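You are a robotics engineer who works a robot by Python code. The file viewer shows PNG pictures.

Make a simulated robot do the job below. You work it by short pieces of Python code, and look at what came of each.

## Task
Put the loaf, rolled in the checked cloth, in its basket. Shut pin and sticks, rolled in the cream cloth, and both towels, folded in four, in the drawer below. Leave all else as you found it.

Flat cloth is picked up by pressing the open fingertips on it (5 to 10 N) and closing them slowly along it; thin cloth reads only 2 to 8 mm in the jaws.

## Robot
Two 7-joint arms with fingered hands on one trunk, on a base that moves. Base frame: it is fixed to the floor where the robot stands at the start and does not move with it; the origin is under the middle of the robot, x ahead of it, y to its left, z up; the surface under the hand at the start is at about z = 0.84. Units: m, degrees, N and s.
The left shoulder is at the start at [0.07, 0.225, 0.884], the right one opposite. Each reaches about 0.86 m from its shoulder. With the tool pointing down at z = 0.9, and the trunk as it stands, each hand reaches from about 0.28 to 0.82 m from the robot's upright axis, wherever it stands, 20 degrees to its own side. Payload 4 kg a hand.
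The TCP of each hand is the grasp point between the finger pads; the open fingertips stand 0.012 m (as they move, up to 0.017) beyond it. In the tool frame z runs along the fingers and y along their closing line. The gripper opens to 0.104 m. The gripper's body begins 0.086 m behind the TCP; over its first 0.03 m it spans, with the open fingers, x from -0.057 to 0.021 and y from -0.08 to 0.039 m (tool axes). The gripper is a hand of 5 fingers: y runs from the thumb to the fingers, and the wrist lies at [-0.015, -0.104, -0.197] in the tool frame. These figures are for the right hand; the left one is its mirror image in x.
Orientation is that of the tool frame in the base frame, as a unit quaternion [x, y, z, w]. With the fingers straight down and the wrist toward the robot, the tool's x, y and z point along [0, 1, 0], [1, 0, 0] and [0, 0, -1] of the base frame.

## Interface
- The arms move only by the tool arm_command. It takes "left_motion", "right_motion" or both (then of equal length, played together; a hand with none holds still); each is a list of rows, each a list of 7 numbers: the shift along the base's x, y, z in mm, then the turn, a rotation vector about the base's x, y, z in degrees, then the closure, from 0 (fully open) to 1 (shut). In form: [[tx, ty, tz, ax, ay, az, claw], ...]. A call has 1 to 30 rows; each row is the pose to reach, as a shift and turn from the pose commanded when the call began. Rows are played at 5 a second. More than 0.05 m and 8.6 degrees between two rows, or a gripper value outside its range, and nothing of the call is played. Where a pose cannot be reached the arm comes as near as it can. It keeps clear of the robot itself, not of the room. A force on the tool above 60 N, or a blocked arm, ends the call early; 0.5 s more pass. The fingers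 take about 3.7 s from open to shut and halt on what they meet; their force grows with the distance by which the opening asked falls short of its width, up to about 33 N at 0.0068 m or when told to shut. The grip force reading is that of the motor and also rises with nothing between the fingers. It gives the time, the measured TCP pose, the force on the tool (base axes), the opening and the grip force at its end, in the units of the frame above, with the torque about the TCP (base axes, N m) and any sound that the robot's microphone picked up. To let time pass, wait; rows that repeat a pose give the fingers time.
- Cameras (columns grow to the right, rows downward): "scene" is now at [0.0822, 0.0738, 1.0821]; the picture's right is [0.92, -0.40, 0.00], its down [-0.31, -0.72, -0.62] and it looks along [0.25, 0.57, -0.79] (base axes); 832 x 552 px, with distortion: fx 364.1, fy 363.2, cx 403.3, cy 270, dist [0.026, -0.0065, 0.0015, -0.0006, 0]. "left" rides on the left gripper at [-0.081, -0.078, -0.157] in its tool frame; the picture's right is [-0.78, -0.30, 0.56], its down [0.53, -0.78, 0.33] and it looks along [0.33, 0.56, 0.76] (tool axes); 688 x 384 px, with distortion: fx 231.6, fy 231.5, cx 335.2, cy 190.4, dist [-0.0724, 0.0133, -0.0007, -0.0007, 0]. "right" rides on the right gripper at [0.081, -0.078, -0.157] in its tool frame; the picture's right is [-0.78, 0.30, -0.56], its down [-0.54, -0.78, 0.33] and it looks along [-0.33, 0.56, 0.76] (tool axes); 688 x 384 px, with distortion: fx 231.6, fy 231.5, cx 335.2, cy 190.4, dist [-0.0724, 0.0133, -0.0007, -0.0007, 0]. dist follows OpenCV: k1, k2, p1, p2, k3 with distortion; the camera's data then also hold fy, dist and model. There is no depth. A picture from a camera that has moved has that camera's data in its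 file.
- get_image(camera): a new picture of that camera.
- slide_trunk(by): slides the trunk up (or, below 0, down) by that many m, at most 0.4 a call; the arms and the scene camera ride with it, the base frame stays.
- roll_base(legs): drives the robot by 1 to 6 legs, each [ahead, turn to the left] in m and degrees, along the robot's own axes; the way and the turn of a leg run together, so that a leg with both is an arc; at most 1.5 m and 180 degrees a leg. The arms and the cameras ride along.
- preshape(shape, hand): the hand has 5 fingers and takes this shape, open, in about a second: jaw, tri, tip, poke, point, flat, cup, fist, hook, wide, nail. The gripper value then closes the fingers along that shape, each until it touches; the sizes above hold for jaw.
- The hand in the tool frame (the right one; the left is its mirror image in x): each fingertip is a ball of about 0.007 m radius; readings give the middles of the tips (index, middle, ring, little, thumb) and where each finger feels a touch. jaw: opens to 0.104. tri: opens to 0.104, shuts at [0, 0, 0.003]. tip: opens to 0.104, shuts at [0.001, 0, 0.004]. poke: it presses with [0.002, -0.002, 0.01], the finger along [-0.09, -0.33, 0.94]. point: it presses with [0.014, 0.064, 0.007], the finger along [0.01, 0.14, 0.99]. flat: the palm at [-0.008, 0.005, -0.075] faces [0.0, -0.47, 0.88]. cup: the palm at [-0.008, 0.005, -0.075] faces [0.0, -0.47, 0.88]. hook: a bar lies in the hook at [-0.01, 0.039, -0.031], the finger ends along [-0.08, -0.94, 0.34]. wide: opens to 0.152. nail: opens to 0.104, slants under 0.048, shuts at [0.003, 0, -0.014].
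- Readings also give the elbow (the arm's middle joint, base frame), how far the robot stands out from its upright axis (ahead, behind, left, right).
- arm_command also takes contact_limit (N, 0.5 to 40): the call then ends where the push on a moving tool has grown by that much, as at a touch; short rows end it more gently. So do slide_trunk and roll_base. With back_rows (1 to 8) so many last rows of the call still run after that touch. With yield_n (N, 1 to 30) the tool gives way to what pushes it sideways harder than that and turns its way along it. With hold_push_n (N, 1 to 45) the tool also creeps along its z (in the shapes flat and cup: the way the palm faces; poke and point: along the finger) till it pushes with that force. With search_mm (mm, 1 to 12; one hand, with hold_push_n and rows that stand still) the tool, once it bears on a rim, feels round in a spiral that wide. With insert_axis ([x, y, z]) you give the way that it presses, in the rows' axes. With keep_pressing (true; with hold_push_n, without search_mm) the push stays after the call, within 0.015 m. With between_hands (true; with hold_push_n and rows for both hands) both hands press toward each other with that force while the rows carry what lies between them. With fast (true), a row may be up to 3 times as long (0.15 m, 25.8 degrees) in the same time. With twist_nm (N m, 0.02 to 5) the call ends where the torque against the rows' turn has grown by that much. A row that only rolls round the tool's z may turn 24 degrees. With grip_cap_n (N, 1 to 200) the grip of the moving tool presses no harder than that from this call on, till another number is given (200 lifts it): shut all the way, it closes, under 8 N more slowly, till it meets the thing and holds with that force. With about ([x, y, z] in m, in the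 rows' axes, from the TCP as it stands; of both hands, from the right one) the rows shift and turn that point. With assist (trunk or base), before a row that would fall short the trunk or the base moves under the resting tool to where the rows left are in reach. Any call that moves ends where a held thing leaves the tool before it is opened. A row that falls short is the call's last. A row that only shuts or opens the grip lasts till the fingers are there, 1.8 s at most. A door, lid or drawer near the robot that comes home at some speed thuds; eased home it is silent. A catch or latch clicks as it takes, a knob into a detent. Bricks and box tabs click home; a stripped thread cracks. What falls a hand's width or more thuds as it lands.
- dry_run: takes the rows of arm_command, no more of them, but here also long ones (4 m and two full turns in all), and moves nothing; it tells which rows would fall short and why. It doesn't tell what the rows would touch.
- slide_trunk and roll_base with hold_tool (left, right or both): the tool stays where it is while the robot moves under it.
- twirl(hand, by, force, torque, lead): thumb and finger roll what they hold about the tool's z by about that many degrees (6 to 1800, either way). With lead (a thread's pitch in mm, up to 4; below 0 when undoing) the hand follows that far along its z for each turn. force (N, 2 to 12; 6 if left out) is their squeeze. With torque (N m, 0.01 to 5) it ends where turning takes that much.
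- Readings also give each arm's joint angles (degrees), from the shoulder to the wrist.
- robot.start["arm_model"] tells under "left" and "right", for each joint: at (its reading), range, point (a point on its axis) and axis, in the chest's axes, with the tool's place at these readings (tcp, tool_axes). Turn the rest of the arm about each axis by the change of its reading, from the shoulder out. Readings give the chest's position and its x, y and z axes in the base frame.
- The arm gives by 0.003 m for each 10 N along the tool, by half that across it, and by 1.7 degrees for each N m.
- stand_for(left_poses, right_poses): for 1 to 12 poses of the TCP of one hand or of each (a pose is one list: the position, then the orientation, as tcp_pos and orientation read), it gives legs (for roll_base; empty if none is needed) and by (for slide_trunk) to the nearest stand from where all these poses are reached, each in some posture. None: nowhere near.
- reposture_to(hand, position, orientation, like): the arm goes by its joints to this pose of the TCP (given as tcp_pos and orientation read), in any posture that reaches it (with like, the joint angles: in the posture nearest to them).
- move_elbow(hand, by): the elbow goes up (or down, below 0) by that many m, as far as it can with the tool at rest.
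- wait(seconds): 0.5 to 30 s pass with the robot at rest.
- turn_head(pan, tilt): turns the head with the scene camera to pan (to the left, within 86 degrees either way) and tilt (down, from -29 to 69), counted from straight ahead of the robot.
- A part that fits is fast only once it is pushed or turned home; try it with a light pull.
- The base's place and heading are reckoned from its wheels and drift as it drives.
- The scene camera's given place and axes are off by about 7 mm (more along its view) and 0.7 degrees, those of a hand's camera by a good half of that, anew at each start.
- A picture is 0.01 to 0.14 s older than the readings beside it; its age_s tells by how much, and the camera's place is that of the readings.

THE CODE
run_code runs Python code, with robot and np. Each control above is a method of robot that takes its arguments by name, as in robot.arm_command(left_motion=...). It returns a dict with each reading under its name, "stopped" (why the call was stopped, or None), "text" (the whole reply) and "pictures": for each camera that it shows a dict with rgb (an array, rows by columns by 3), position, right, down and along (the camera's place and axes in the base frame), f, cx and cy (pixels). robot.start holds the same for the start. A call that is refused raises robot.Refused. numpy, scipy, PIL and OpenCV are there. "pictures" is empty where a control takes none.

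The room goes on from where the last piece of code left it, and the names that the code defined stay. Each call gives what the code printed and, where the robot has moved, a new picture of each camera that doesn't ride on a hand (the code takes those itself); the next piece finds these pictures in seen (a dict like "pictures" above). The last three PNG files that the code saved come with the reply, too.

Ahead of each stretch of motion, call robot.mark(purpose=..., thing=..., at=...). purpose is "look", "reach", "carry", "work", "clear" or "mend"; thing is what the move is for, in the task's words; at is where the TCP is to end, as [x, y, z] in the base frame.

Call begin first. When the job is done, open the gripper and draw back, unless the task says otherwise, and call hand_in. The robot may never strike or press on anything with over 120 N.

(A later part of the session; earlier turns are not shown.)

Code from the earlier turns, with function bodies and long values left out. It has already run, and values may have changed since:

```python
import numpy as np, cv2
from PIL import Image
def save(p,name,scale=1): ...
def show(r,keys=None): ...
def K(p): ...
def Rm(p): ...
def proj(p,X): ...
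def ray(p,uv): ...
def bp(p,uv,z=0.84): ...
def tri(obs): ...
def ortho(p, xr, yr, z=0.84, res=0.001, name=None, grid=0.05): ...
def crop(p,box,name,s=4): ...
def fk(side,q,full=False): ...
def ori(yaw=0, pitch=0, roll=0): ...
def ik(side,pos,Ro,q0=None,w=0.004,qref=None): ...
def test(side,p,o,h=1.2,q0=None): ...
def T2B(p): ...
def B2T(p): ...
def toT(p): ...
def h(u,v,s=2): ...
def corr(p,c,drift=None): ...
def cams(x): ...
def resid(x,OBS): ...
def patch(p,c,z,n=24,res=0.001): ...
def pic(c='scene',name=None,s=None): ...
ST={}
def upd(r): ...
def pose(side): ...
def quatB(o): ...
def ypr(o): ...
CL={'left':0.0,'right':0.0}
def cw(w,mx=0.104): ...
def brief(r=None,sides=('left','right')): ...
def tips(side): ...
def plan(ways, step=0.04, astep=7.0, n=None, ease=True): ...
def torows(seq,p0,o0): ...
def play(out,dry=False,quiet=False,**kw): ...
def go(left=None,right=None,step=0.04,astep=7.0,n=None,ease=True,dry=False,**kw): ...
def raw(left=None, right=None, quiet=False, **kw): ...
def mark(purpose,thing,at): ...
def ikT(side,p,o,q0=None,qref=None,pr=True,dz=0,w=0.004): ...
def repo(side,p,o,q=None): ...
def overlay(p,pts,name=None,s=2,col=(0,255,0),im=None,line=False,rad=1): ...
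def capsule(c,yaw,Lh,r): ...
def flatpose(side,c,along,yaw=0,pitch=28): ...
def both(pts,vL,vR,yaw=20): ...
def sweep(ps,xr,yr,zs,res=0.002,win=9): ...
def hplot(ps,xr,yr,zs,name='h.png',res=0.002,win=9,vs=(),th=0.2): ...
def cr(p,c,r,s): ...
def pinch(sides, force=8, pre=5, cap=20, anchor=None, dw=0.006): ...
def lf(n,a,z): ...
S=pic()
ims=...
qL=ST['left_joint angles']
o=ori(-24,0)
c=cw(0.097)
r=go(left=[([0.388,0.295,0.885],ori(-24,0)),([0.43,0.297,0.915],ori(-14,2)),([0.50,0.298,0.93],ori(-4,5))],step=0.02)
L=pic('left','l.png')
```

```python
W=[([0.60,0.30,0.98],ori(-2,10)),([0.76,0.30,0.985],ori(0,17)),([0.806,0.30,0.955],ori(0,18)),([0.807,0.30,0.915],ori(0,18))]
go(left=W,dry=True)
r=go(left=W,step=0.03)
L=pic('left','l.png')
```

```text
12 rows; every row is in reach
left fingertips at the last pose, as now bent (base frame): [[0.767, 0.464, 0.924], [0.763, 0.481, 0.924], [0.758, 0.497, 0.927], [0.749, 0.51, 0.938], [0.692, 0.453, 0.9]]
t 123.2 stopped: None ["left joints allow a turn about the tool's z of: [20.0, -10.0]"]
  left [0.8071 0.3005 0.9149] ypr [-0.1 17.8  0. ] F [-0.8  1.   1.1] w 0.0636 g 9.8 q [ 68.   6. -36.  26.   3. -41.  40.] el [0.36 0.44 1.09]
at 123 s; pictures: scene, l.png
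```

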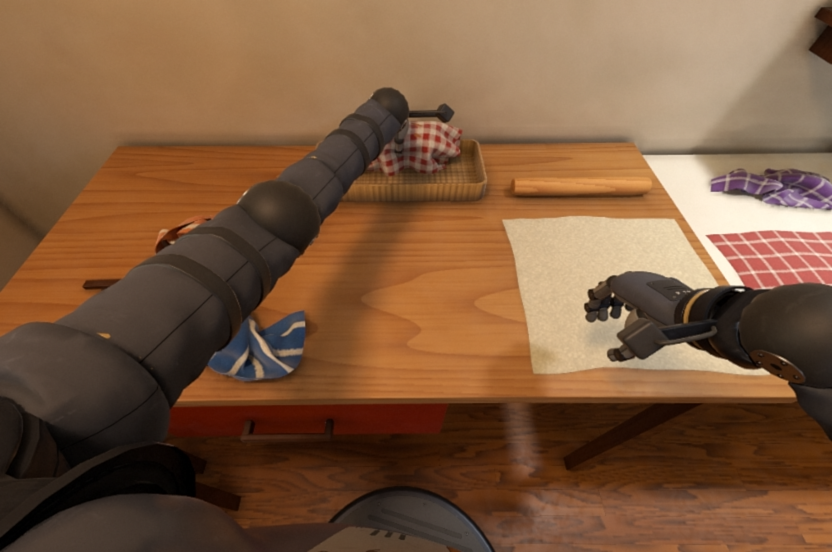

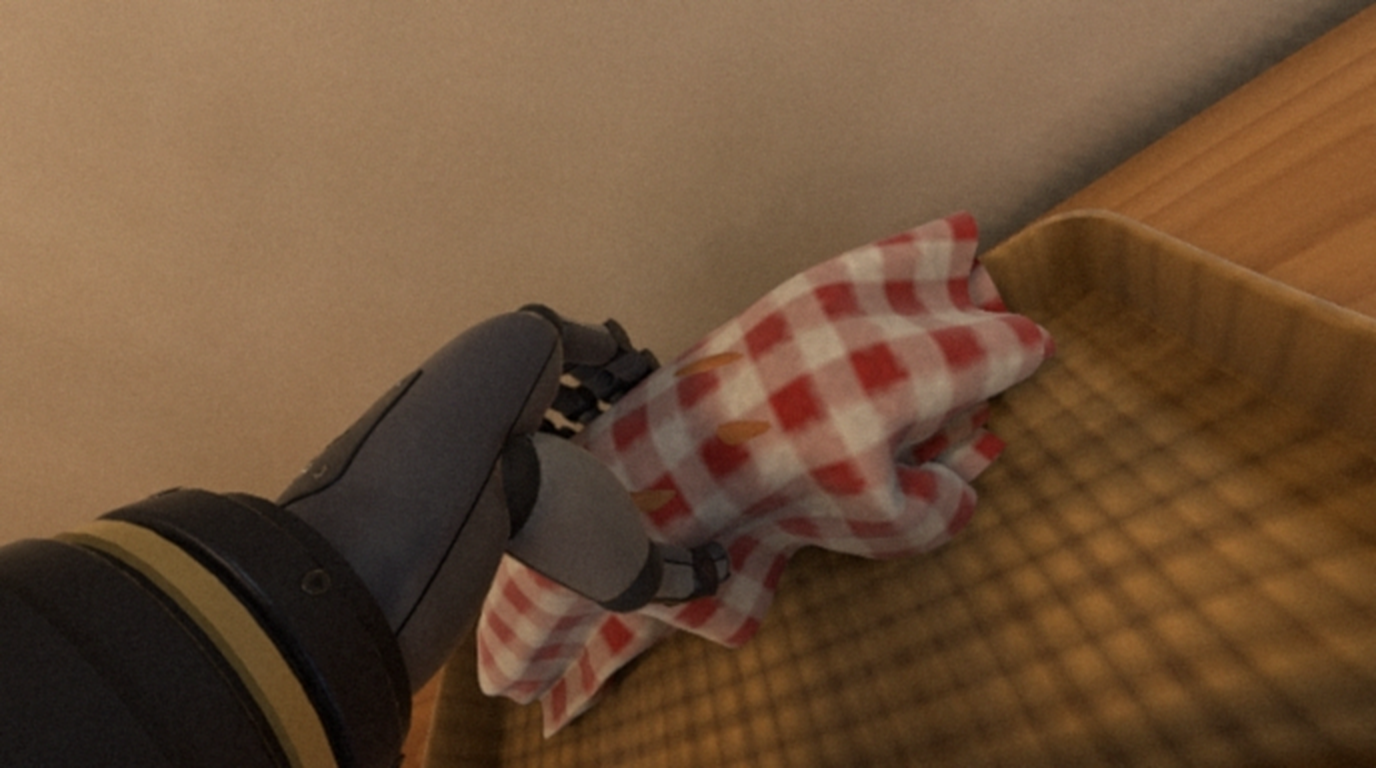

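```python
r=go(left=[([0.785,0.30,0.899],ori(0,16)),([0.756,0.30,0.884],ori(0,11)),([0.751,0.30,0.873],ori(0,7))],step=0.012)
c=CL['left']
r=raw(left=[[0,0,-d,c] for d in (0.002,0.004,0.006,0.008,0.010)],contact_limit=5)
L=pic('left','l.png')
```

```text
t 125.2 stopped: None ["left joints allow a turn about the tool's z of: [50.0, -30.0]"]
  left [0.7511 0.2996 0.8732] ypr [0.1 7.2 0.1] F [0.5 0.4 0.3] w 0.0636 g 9.8 q [ 60.  10. -36.  41.  10. -56.  38.] el [0.35 0.46 1.05]
t 126.8 stopped: None ["left joints allow a turn about the tool's z of: [40.0, -30.0]"]
  left [0.7506 0.2995 0.8642] ypr [0.1 7.3 0. ] F [1.4 1.2 3.7] w 0.0631 g 9.7 q [ 60.   9. -36.  40.  10. -55.  38.] el [0.35 0.46 1.05]
at 127 s; pictures: scene, l.png
```

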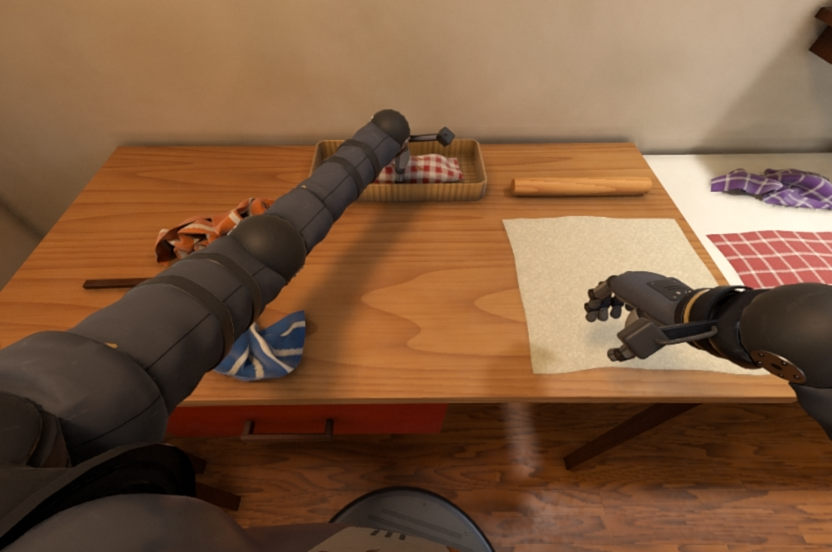

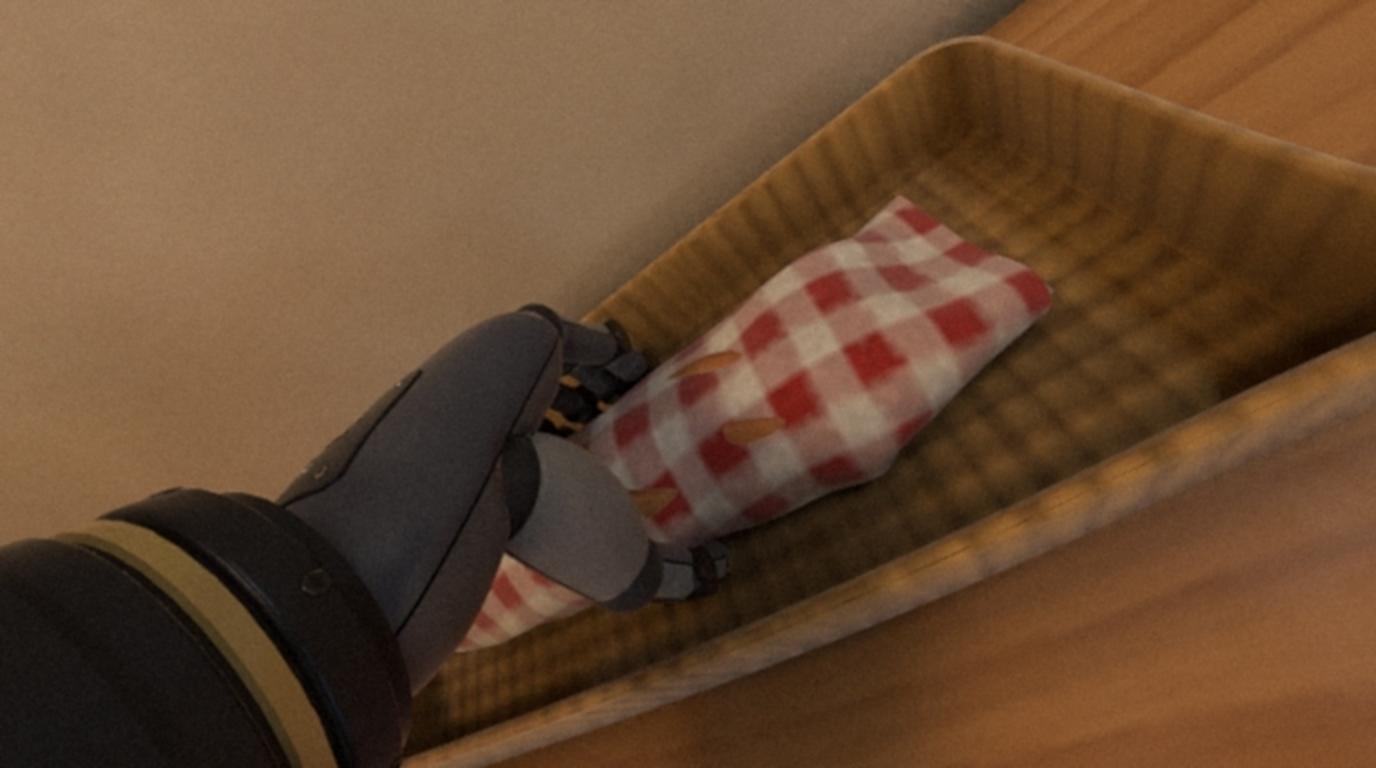

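```python
mark("clear","the loaf rolled in the checked cloth",[0.62,0.38,1.0])
c=cw(0.084)
raw(left=[[0,0,0.001,cw(0.072)],[0,0,0.001,c]],quiet=True)
r=go(left=[([0.751,0.30,0.90],ori(0,7),c),([0.745,0.31,0.95],ori(0,4)),([0.70,0.40,1.0],ori(-12,-8))],step=0.035)
L=pic('left','l.png');S=pic()
crop(S,(290,120,510,220),'c.png',6)
```

```text
t 130.0 stopped: None ["left joints allow a turn about the tool's z of: [50.0, -70.0]"]
  left [0.7001 0.4009 1.0005] ypr [-11.9  -7.9   0.2] F [0.6 1.3 0.2] w 0.084 g 0.1 q [ 65.  24. -28.  59.  33. -87.  13.] el [0.37 0.54 1.09]
at 130 s; pictures: scene, l.png, c.png
```

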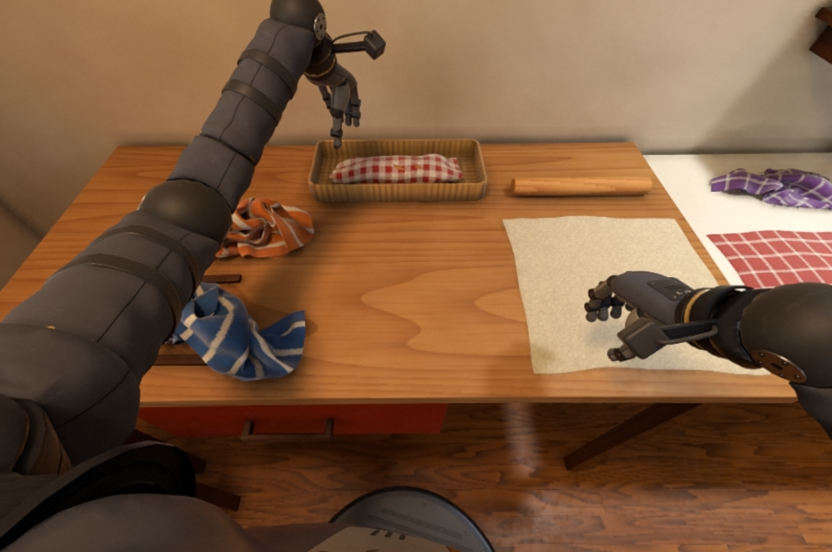

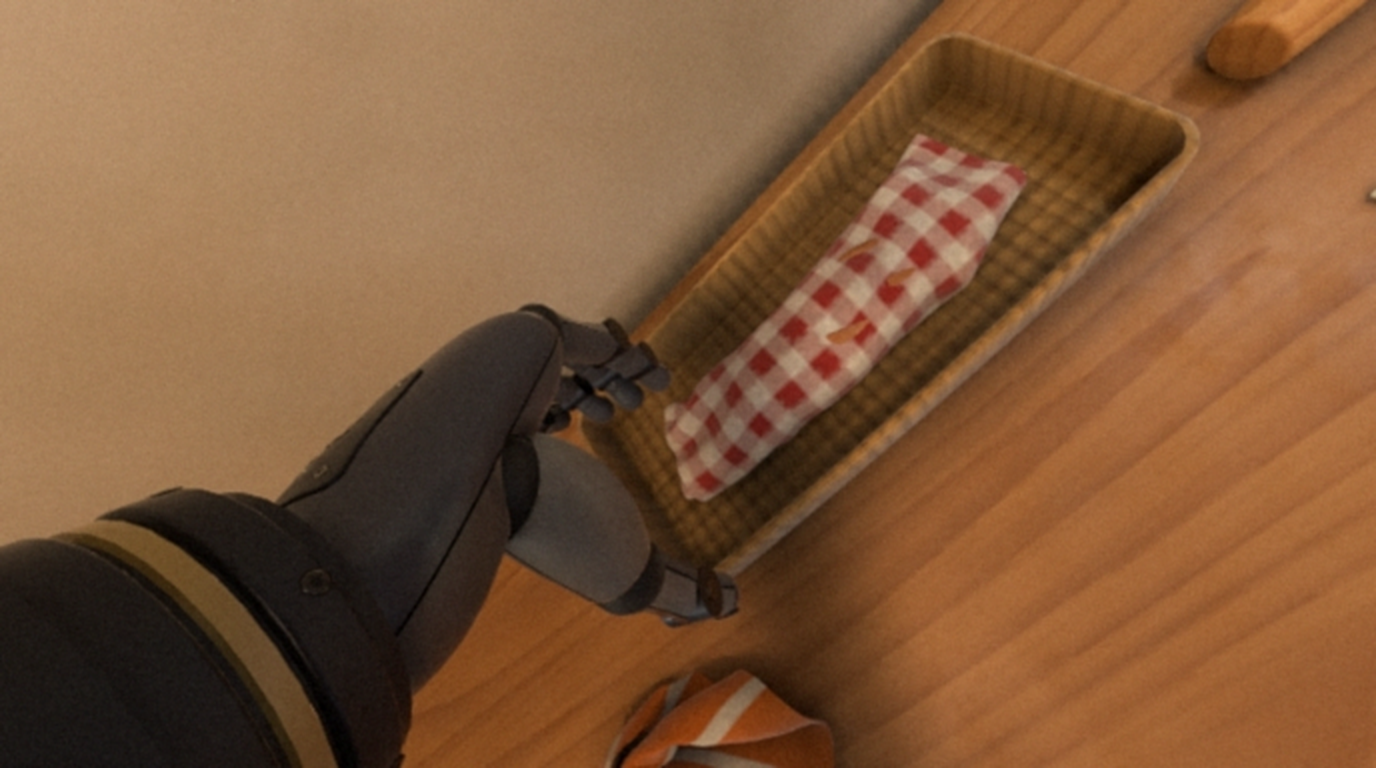

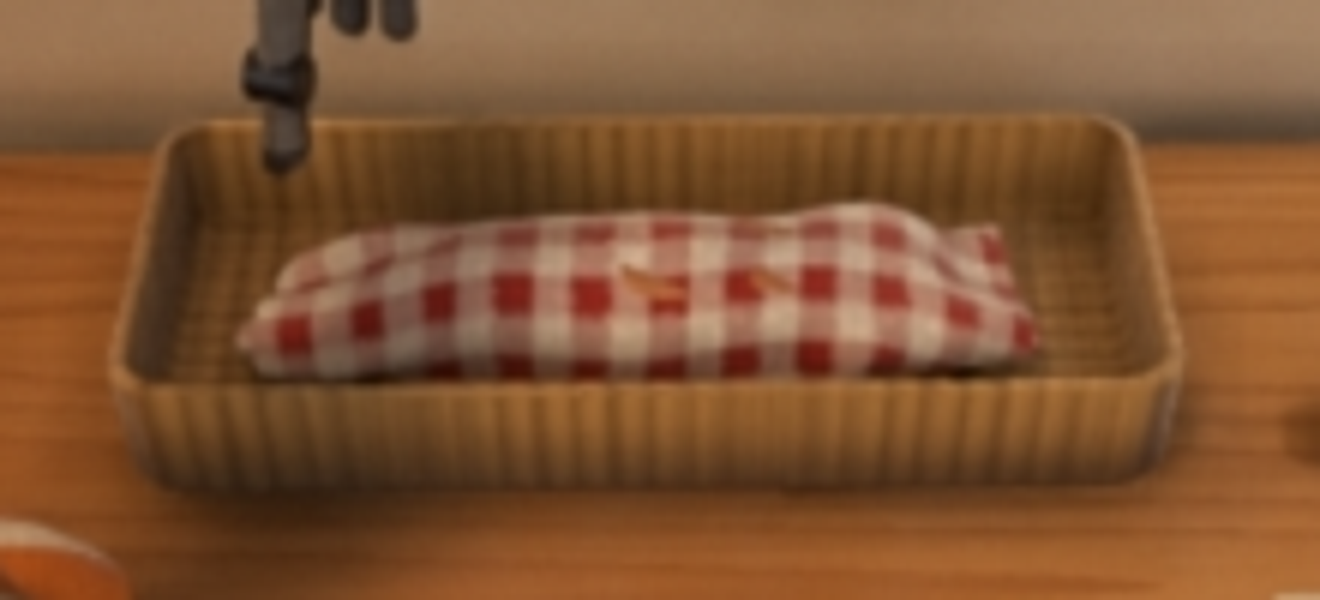

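```python
mark("reach","the cream cloth",[0.447,0.045,0.853])
r=upd(robot.roll_base(legs=[[0,15.5]]));brief(r);print(ST['robot x, y, heading'])
L=pic('left');Rr=pic('right','r.png');S=pic()
ortho(S,(0.2,0.9),(-0.35,1.05),z=0.842,name='o1.png');
```

```text
t 132.0 stopped: None []
  left [0.6492 0.5955 1.0004] ypr [ 3.  -8.   0.2] F [-1.   0.9  0.3] w 0.084 g 0.0 q [ 65.  24. -28.  59.  33. -87.  13.] el [0.29 0.65 1.09]
  right [0.3414 0.1242 0.96  ] ypr [20.4 -0.1  0.1] F [ 0.2 -0.1 -0.7] w 0.0408 g 0.1 q [ 30.  50. -33. 140.  44. -90.  39.] el [ 0.12 -0.17  1.02]
[-0.131, 0.2777, 11.2]
at 132 s; pictures: scene, r.png, o1.png
```

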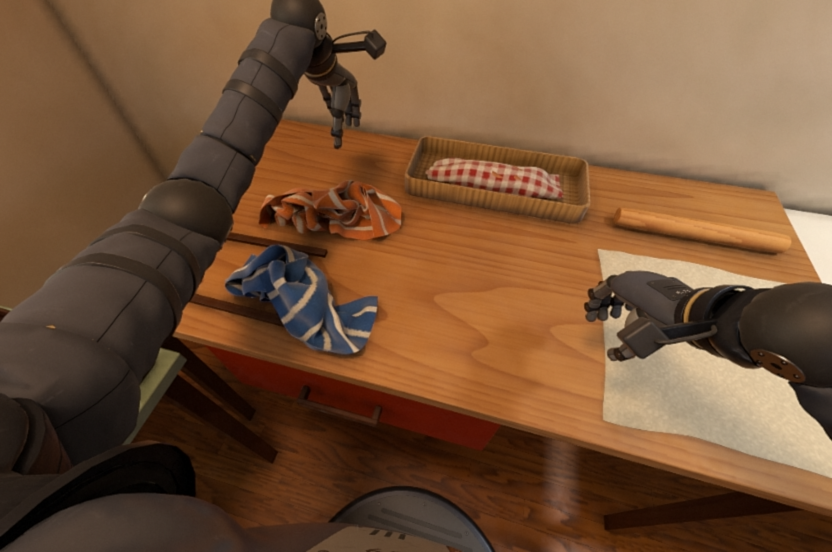

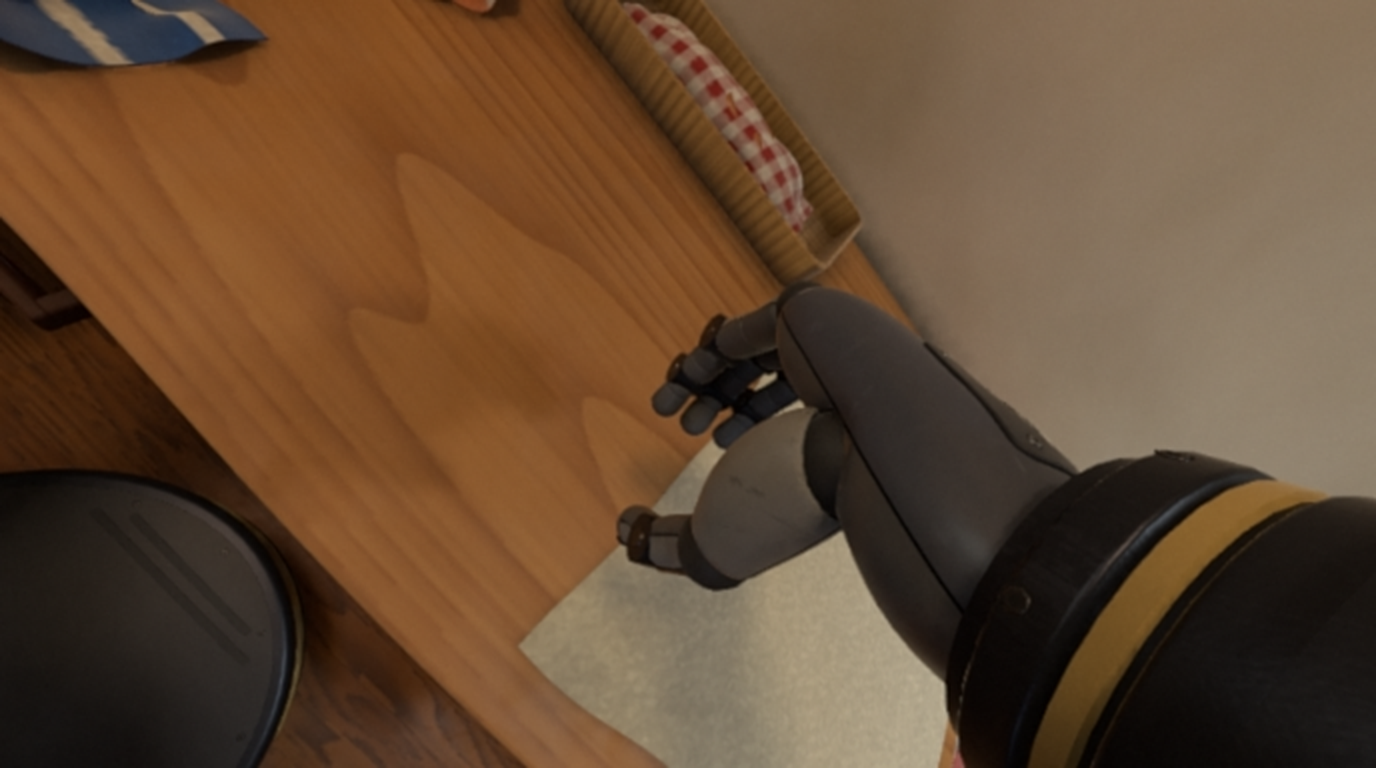

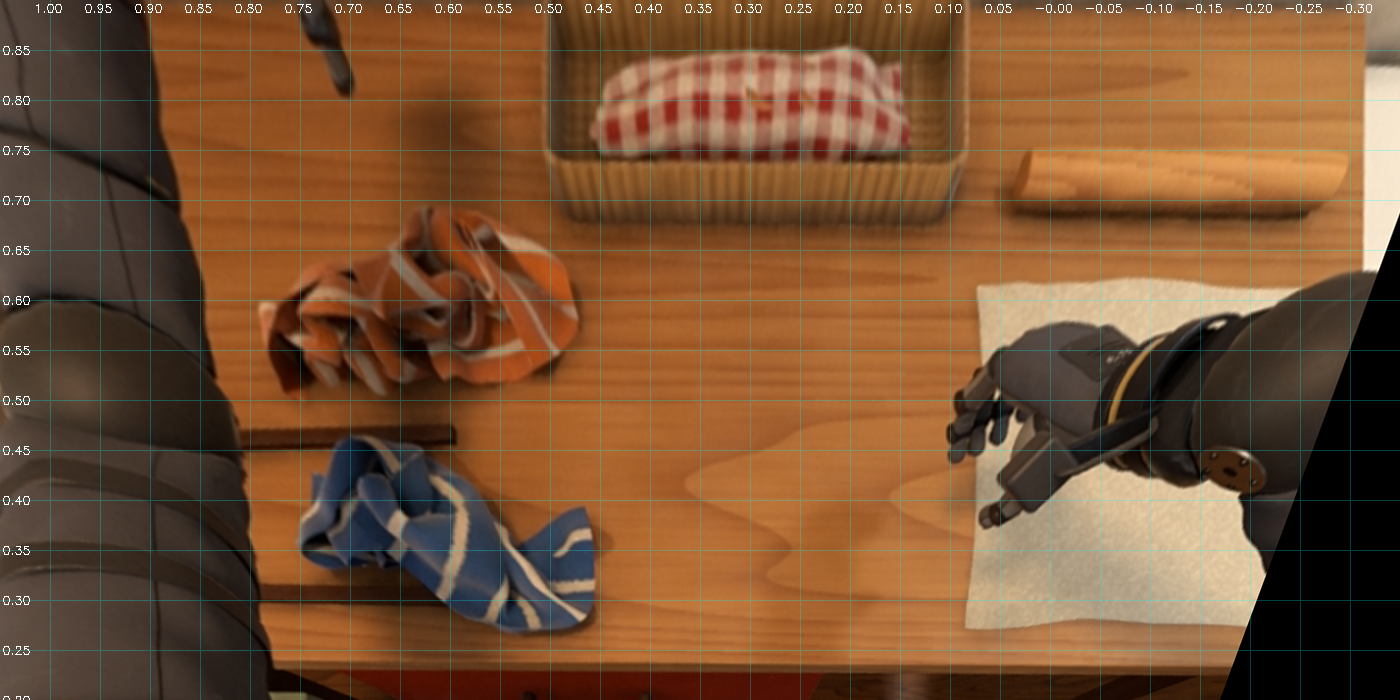

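```python
o=ori(3,0.5)
go(right=[([0.42,0.06,0.915],ori(8,0),cw(0.085)),([0.445,0.046,0.875],o,0.0),([0.445,0.046,0.854],o,0.0)],
   left=[([0.56,0.67,0.985],ori(2,-4),cw(0.08)),([0.49,0.725,0.955],ori(1,0),cw(0.07)),([0.465,0.737,0.935],ori(1.3,0),cw(0.06))],step=0.03)
mark("carry","the cream cloth",[0.445,0.395,0.852])
ds=0.35*(1-np.cos(np.linspace(0,np.pi,25)[1:]))/2
r=raw(right=[[0,0,0,0]]*5+[[0,d,0,0] for d in ds],hold_push_n=6)
L=pic('left','l.png');Rr=pic('right','r.png');S=pic()
```

```text
t 134.6 stopped: None ["left joints allow a turn about the tool's z of: [170.0, -70.0]", "right joints allow a turn about the tool's z of: [60.0, -210.0]"]
  left [0.4643 0.7373 0.9354] ypr [ 1.1 -0.  -0.2] F [ 0.1 -0.4  1.8] w 0.0605 g 0.1 q [ 15.  53.   2. 103.  50. -77.  12.] el [0.07 0.79 1.02]
  right [0.4448 0.0466 0.8541] ypr [3.3 0.6 0. ] F [-0.6  0.5  0.3] w 0.1003 g 0.0 q [ 22.  48. -33. 115.  30. -72.  38.] el [ 0.1  -0.16  1.  ]
t 140.9 stopped: None ["right joints allow a turn about the tool's z of: [20.0, -150.0]"]
  right [0.4449 0.3964 0.8504] ypr [ 3.2  1.2 -0.1] F [-0.4 -1.4  6.4] w 0.096 g 0.0 q [ 36.  -4. -57.  90.  -3. -91.  54.] el [0.2  0.12 0.94]
at 142 s; pictures: scene, l.png, r.png
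```

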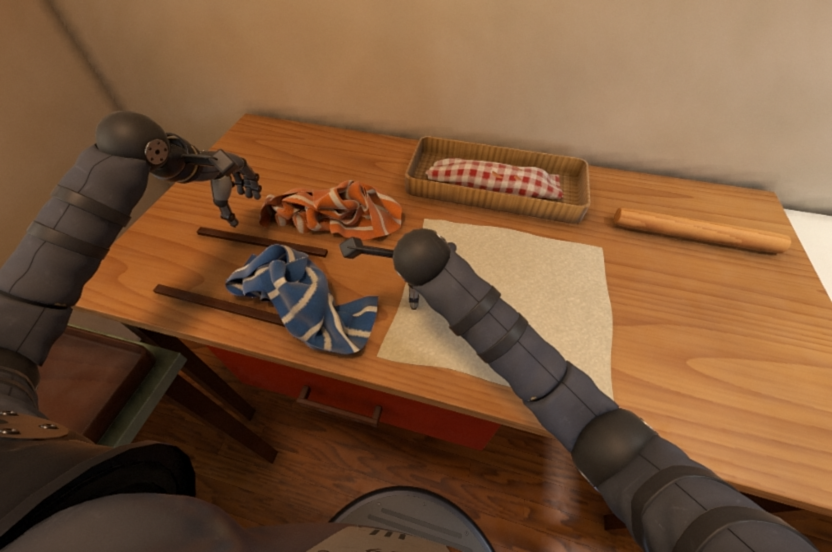

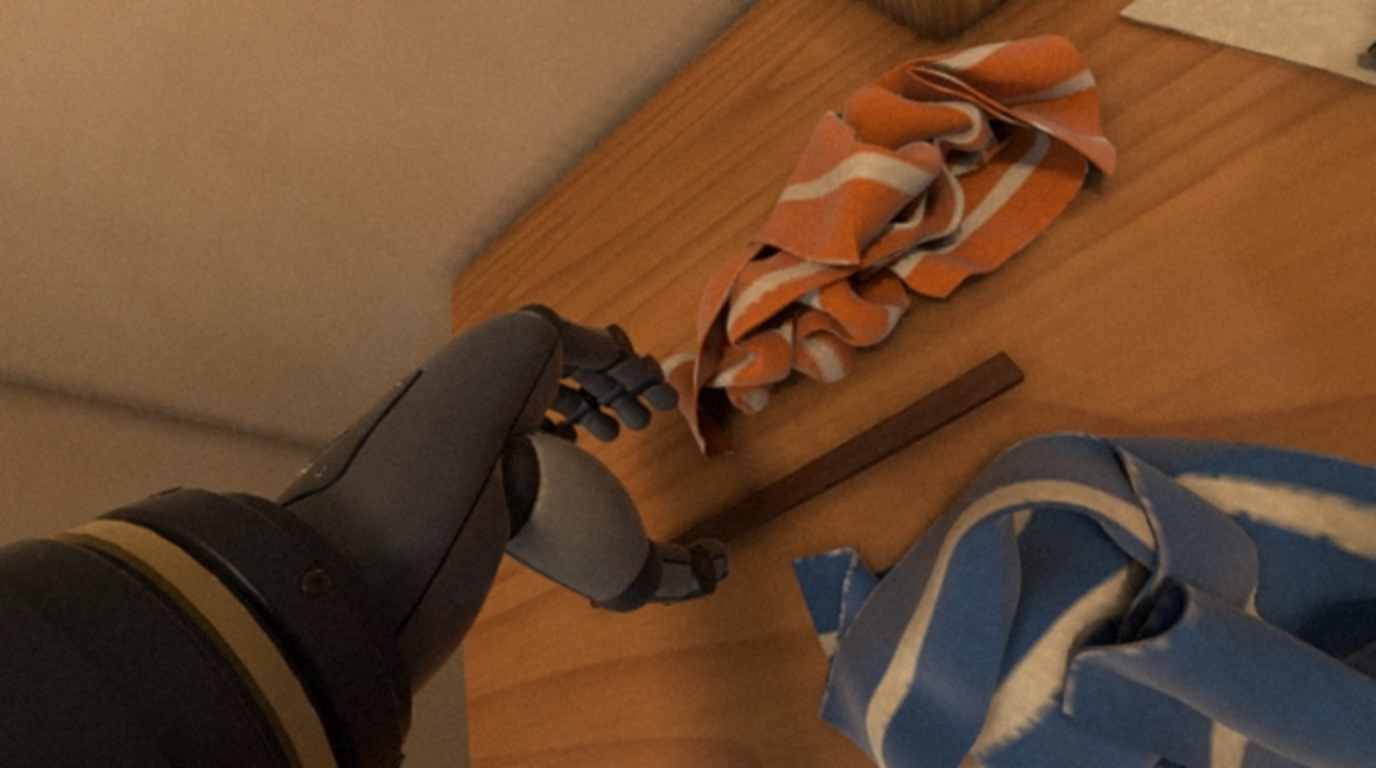

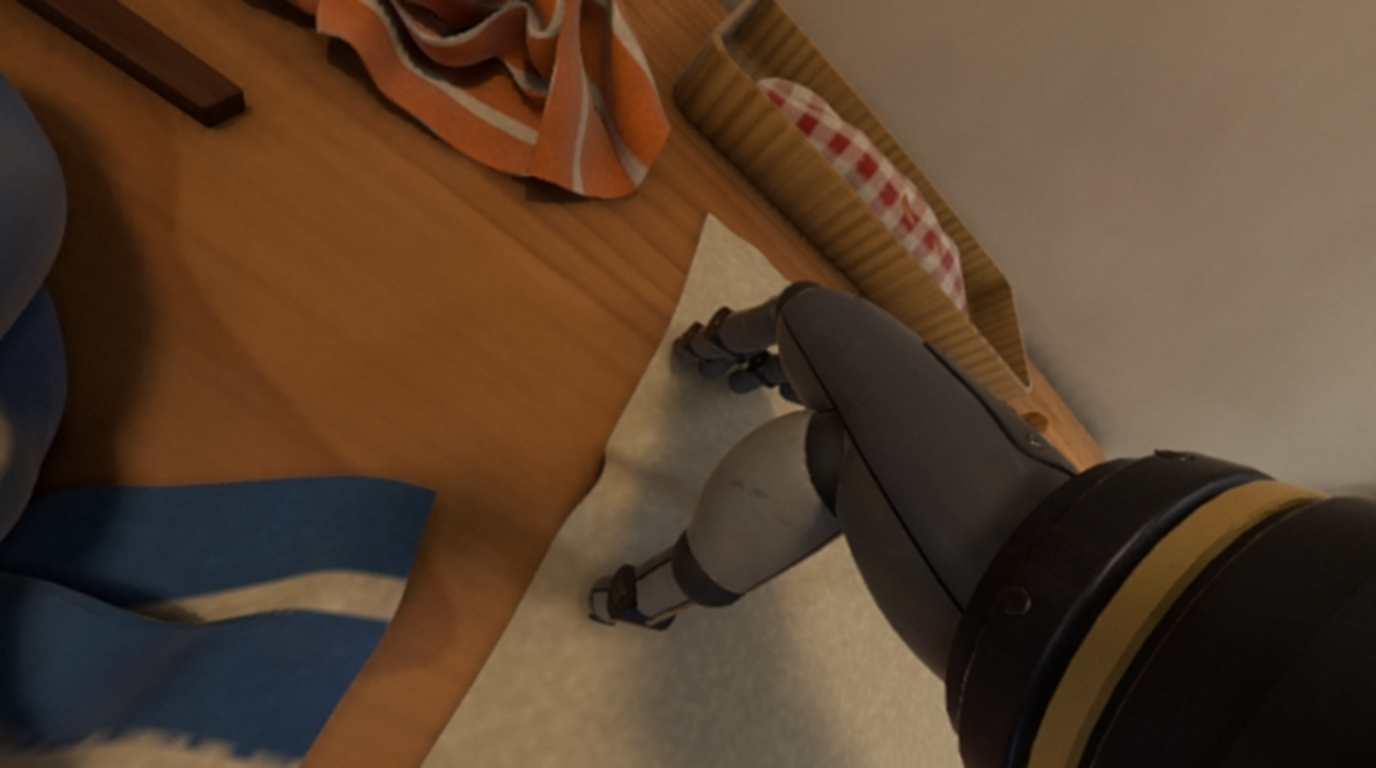

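```python
TL1,TR1,TS1=L,Rr,S
print('stick top corners',tri([(L,h(1004,351)),(Rr,h(241,89))]),tri([(L,h(1024,374)),(Rr,h(204,109))]))
print('bottom',bp(Rr,[h(245,110),h(210,128)],0.84))
mark("reach","the pin",[0.703,-0.12,0.857])
go(right=[([0.447,0.39,0.89],ori(3,0)),([0.56,0.12,0.96],ori(0,5),cw(0.085)),([0.685,-0.112,0.925],ori(0,10),cw(0.07))],step=0.04)
Rr=pic('right','r.png');S=pic()
a=ortho(L,(0.38,0.52),(0.55,0.92),z=0.848,res=0.0005,grid=0.02);b=ortho(S,(0.27,0.52),(0.55,0.92),z=0.848,res=0.0005,grid=0.02)
c=ortho(Rr,(0.64,0.78),(-0.31,0.06),z=0.858,res=0.0005,grid=0.02);d=ortho(S,(0.53,0.78),(-0.31,0.06),z=0.858,res=0.0005,grid=0.02)
Image.fromarray(np.hstack([np.vstack([a,b]),np.vstack([c,d])[:,:739]])).save('o1.png')
ortho(S,(0.22,0.68),(0.0,0.5),z=0.842,res=0.0007,name='o2.png');
```

```text
stick top corners (array([0.4698, 0.594 , 0.8505]), [8.307249177527749e-05, 8.307249177540623e-05]) (array([0.4558, 0.5937, 0.8494]), [0.00024388986272721124, 0.00024388986272728925])
bottom [[0.4709 0.595  0.84  ]
 [0.4566 0.5946 0.84  ]]
t 146.8 stopped: None ["right joints allow a turn about the tool's z of: [80.0, -30.0]"]
  right [ 0.6849 -0.1115  0.9208] ypr [0.1 9.2 0.5] F [ 0.5 -0.1 -0.5] w 0.072 g 0.0 q [ 59.  34. -35.  49.  49. -51.  -2.] el [ 0.24 -0.1   1.07]
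at 147 s; pictures: scene, r.png, o1.png, o2.png
```

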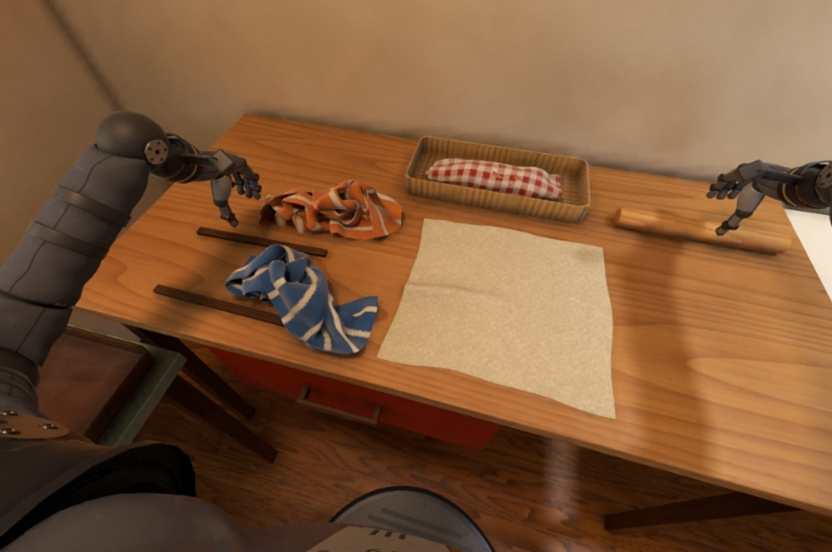

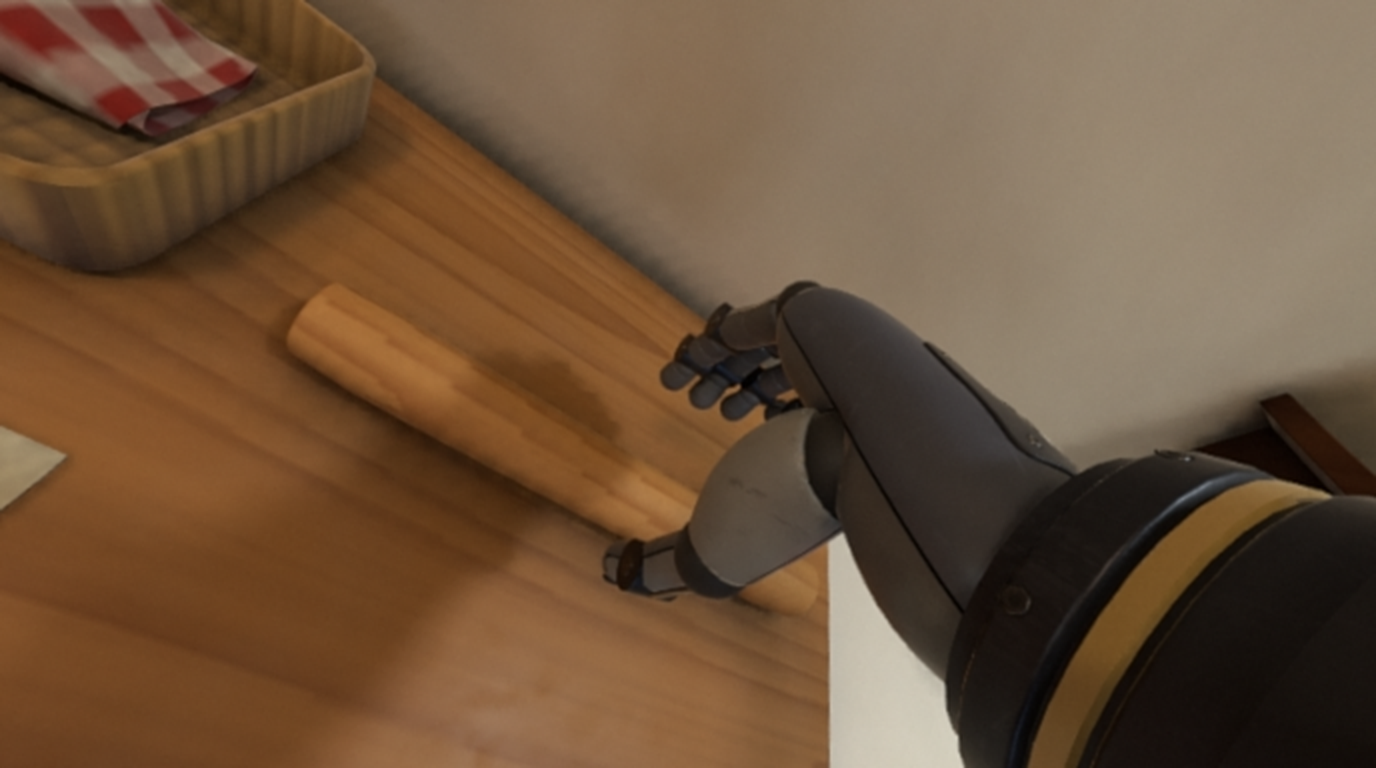

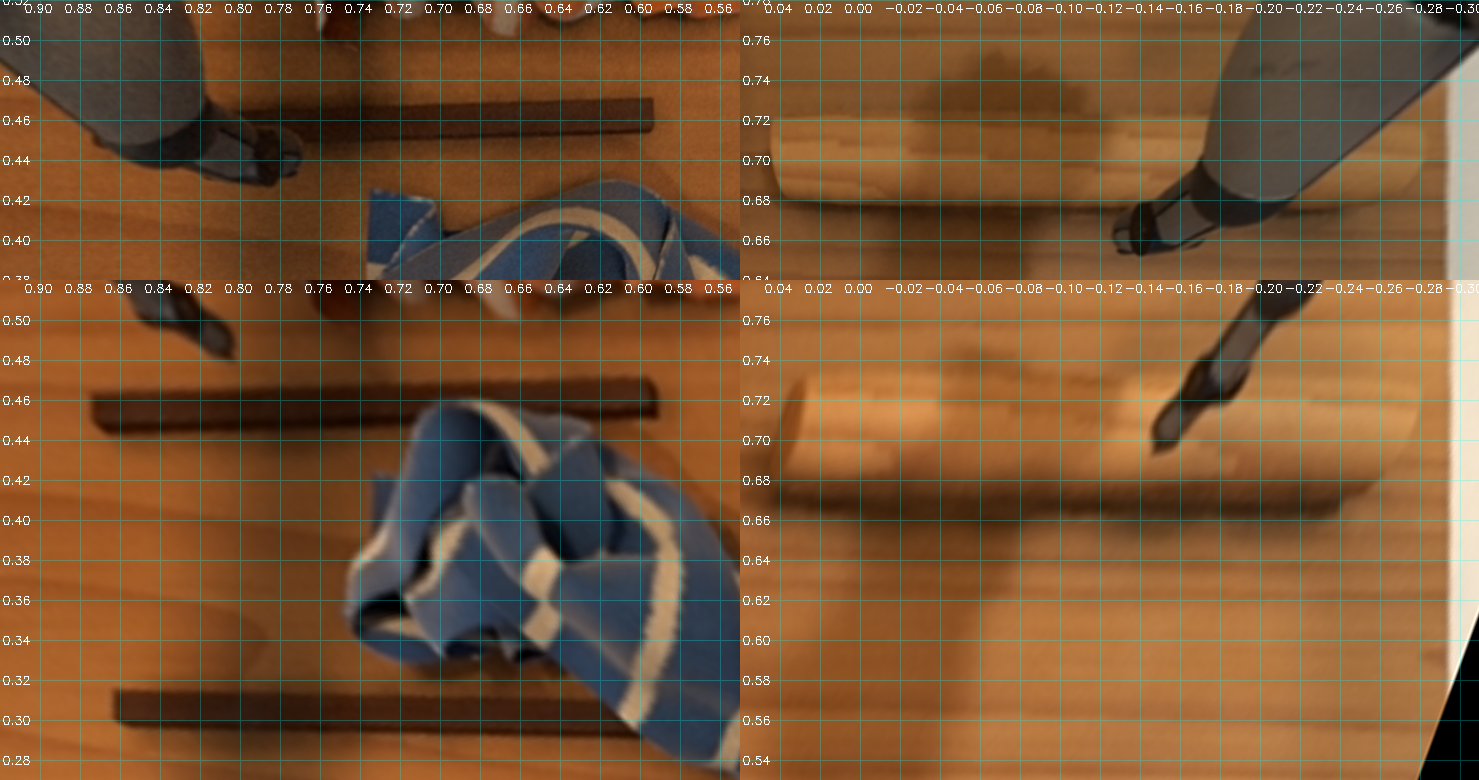

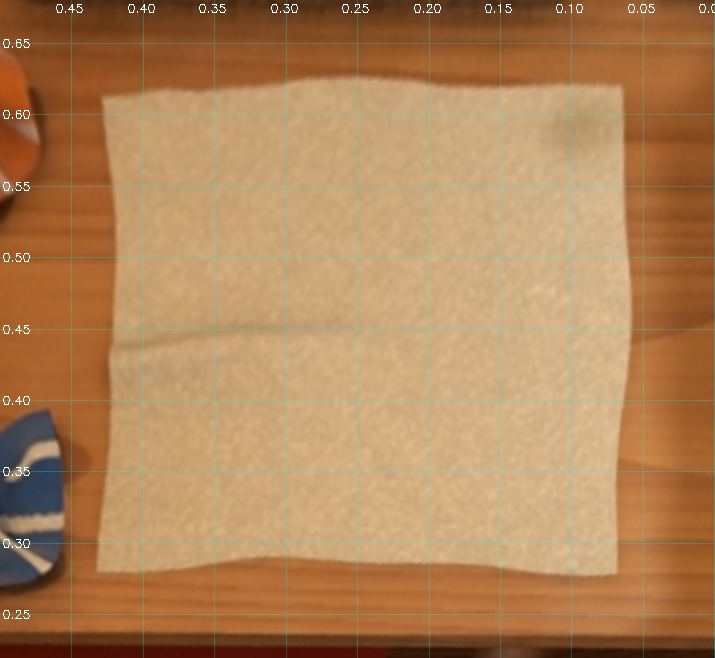

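```python
mark("reach","the sticks",[0.459,0.733,0.842])
r=upd(robot.preshape(shape='nail',hand='left'));CL['left']=0.0
o=ori(1.75,0);c=cw(0.027)
r=go(left=[([0.461,0.736,0.90],o,cw(0.05)),([0.459,0.736,0.868],o,c)],step=0.02)
print(ST['left_fingertips']);print(tips('left'))
L=pic('left','l.png')
```

```text
t 150.2 stopped: None ["left joints allow a turn about the tool's z of: [170.0, -210.0]"]
  left [0.4591 0.7359 0.8674] ypr [ 2.1 -0.1 -0.2] F [-0.5  1.2  2.5] w 0.0302 g 1.1 q [  8.  50.   1. 101.  45. -69.  11.] el [0.05 0.78 0.99]
[[-0.0026, 0.0215, -0.0145], [0.0087, -0.0033, -0.0474], [0.0247, -0.0065, -0.0551], [0.0363, -0.0082, -0.0623], [-0.0015, -0.0234, -0.0147]]
[[0.4807 0.7342 0.8819]
 [0.4556 0.7447 0.9148]
 [0.4518 0.7606 0.9224]
 [0.4497 0.7721 0.9296]
 [0.4358 0.7336 0.8822]]
at 150 s; pictures: scene, l.png
```

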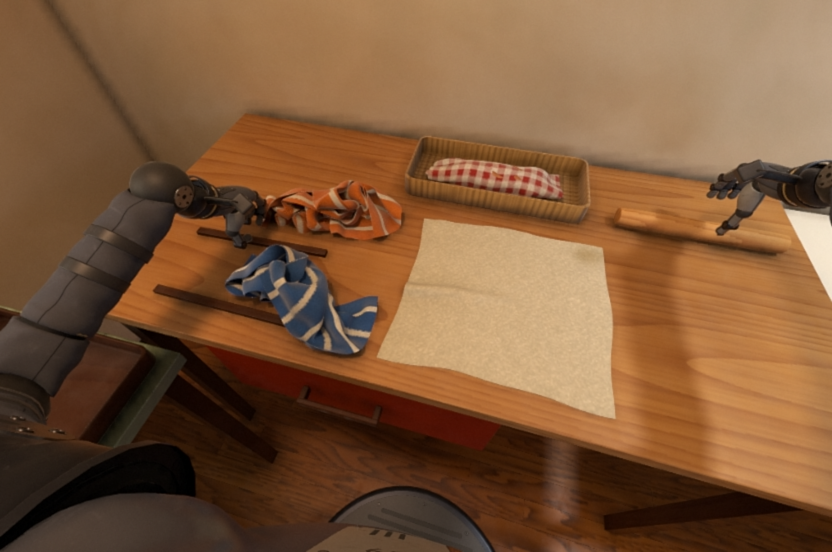

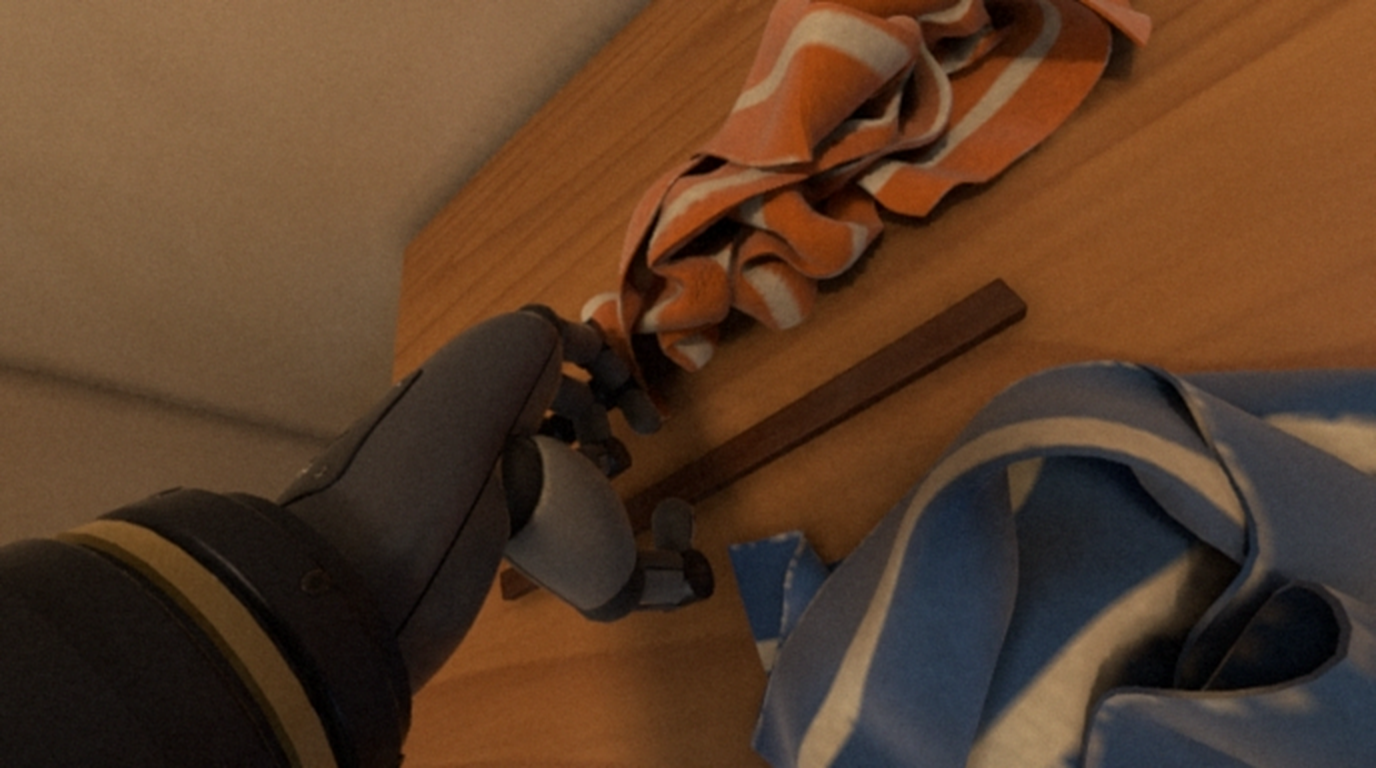

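```python
TL2=L
c=CL['left']
go(left=[([0.4595,0.7355,0.838],o,c)],step=0.015,quiet=True)
raw(left=[[0,0,0,c]]*4,hold_push_n=4)
raw(left=[[0,0,0,1]]*3,hold_push_n=4,grip_cap_n=7)
mark("carry","the sticks",[0.4305,0.245,0.838])
raw(left=[[0,0,d,1] for d in (0.006,0.014,0.022,0.032)])
print(tips('left'))
L=pic('left','l.png')
```

```text
t 152.5 stopped: None ['left_mean force: [0.42, 0.71, 1.86]', 'right_mean force: [0.69, 0.08, -0.45]', "left joints allow a turn about the tool's z of: [170.0, -210.0]"]
  left [0.4596 0.7358 0.8358] ypr [ 1.6  0.3 -0. ] F [-0.6  0.9  2.2] w 0.0276 g 0.1 q [  6.  48.  -0.  98.  43. -64.   9.] el [0.05 0.77 0.98]
t 154.6 stopped: None ['left_mean force: [-0.32, 1.15, 3.98]', 'left_touch: [[0.0003, 0.0071, -0.01], -, -, -, [-0.0008, -0.0091, -0.012]]', 'right_mean force: [0.7, 0.06, -0.46]', "left joints allow a turn about the tool's z of: [170.0, -210.0]"]
  left [0.4598 0.7356 0.836 ] ypr [ 1.5  0.5 -0.1] F [0.1 1.3 4.9] w 0.0106 g 7.0 q [  6.  48.  -0.  98.  43. -64.   9.] el [0.05 0.77 0.98]
t 155.8 stopped: None ['left_touch: [[-0.0011, 0.007, -0.0102], -, -, -, [-0.001, -0.0085, -0.0121]]', "left joints allow a turn about the tool's z of: [170.0, -210.0]"]
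  left [0.4594 0.7355 0.8663] ypr [1.6 0.4 0. ] F [-1.2  1.1  0.6] w 0.0101 g 6.8 q [  8.  50.   1. 101.  45. -68.  11.] el [0.05 0.78 1.  ]
[[0.471  0.7326 0.8789]
 [0.4559 0.7445 0.9261]
 [0.4548 0.7606 0.9329]
 [0.4513 0.7726 0.9383]
 [0.4442 0.7326 0.8811]]
at 156 s; pictures: scene, l.png
```

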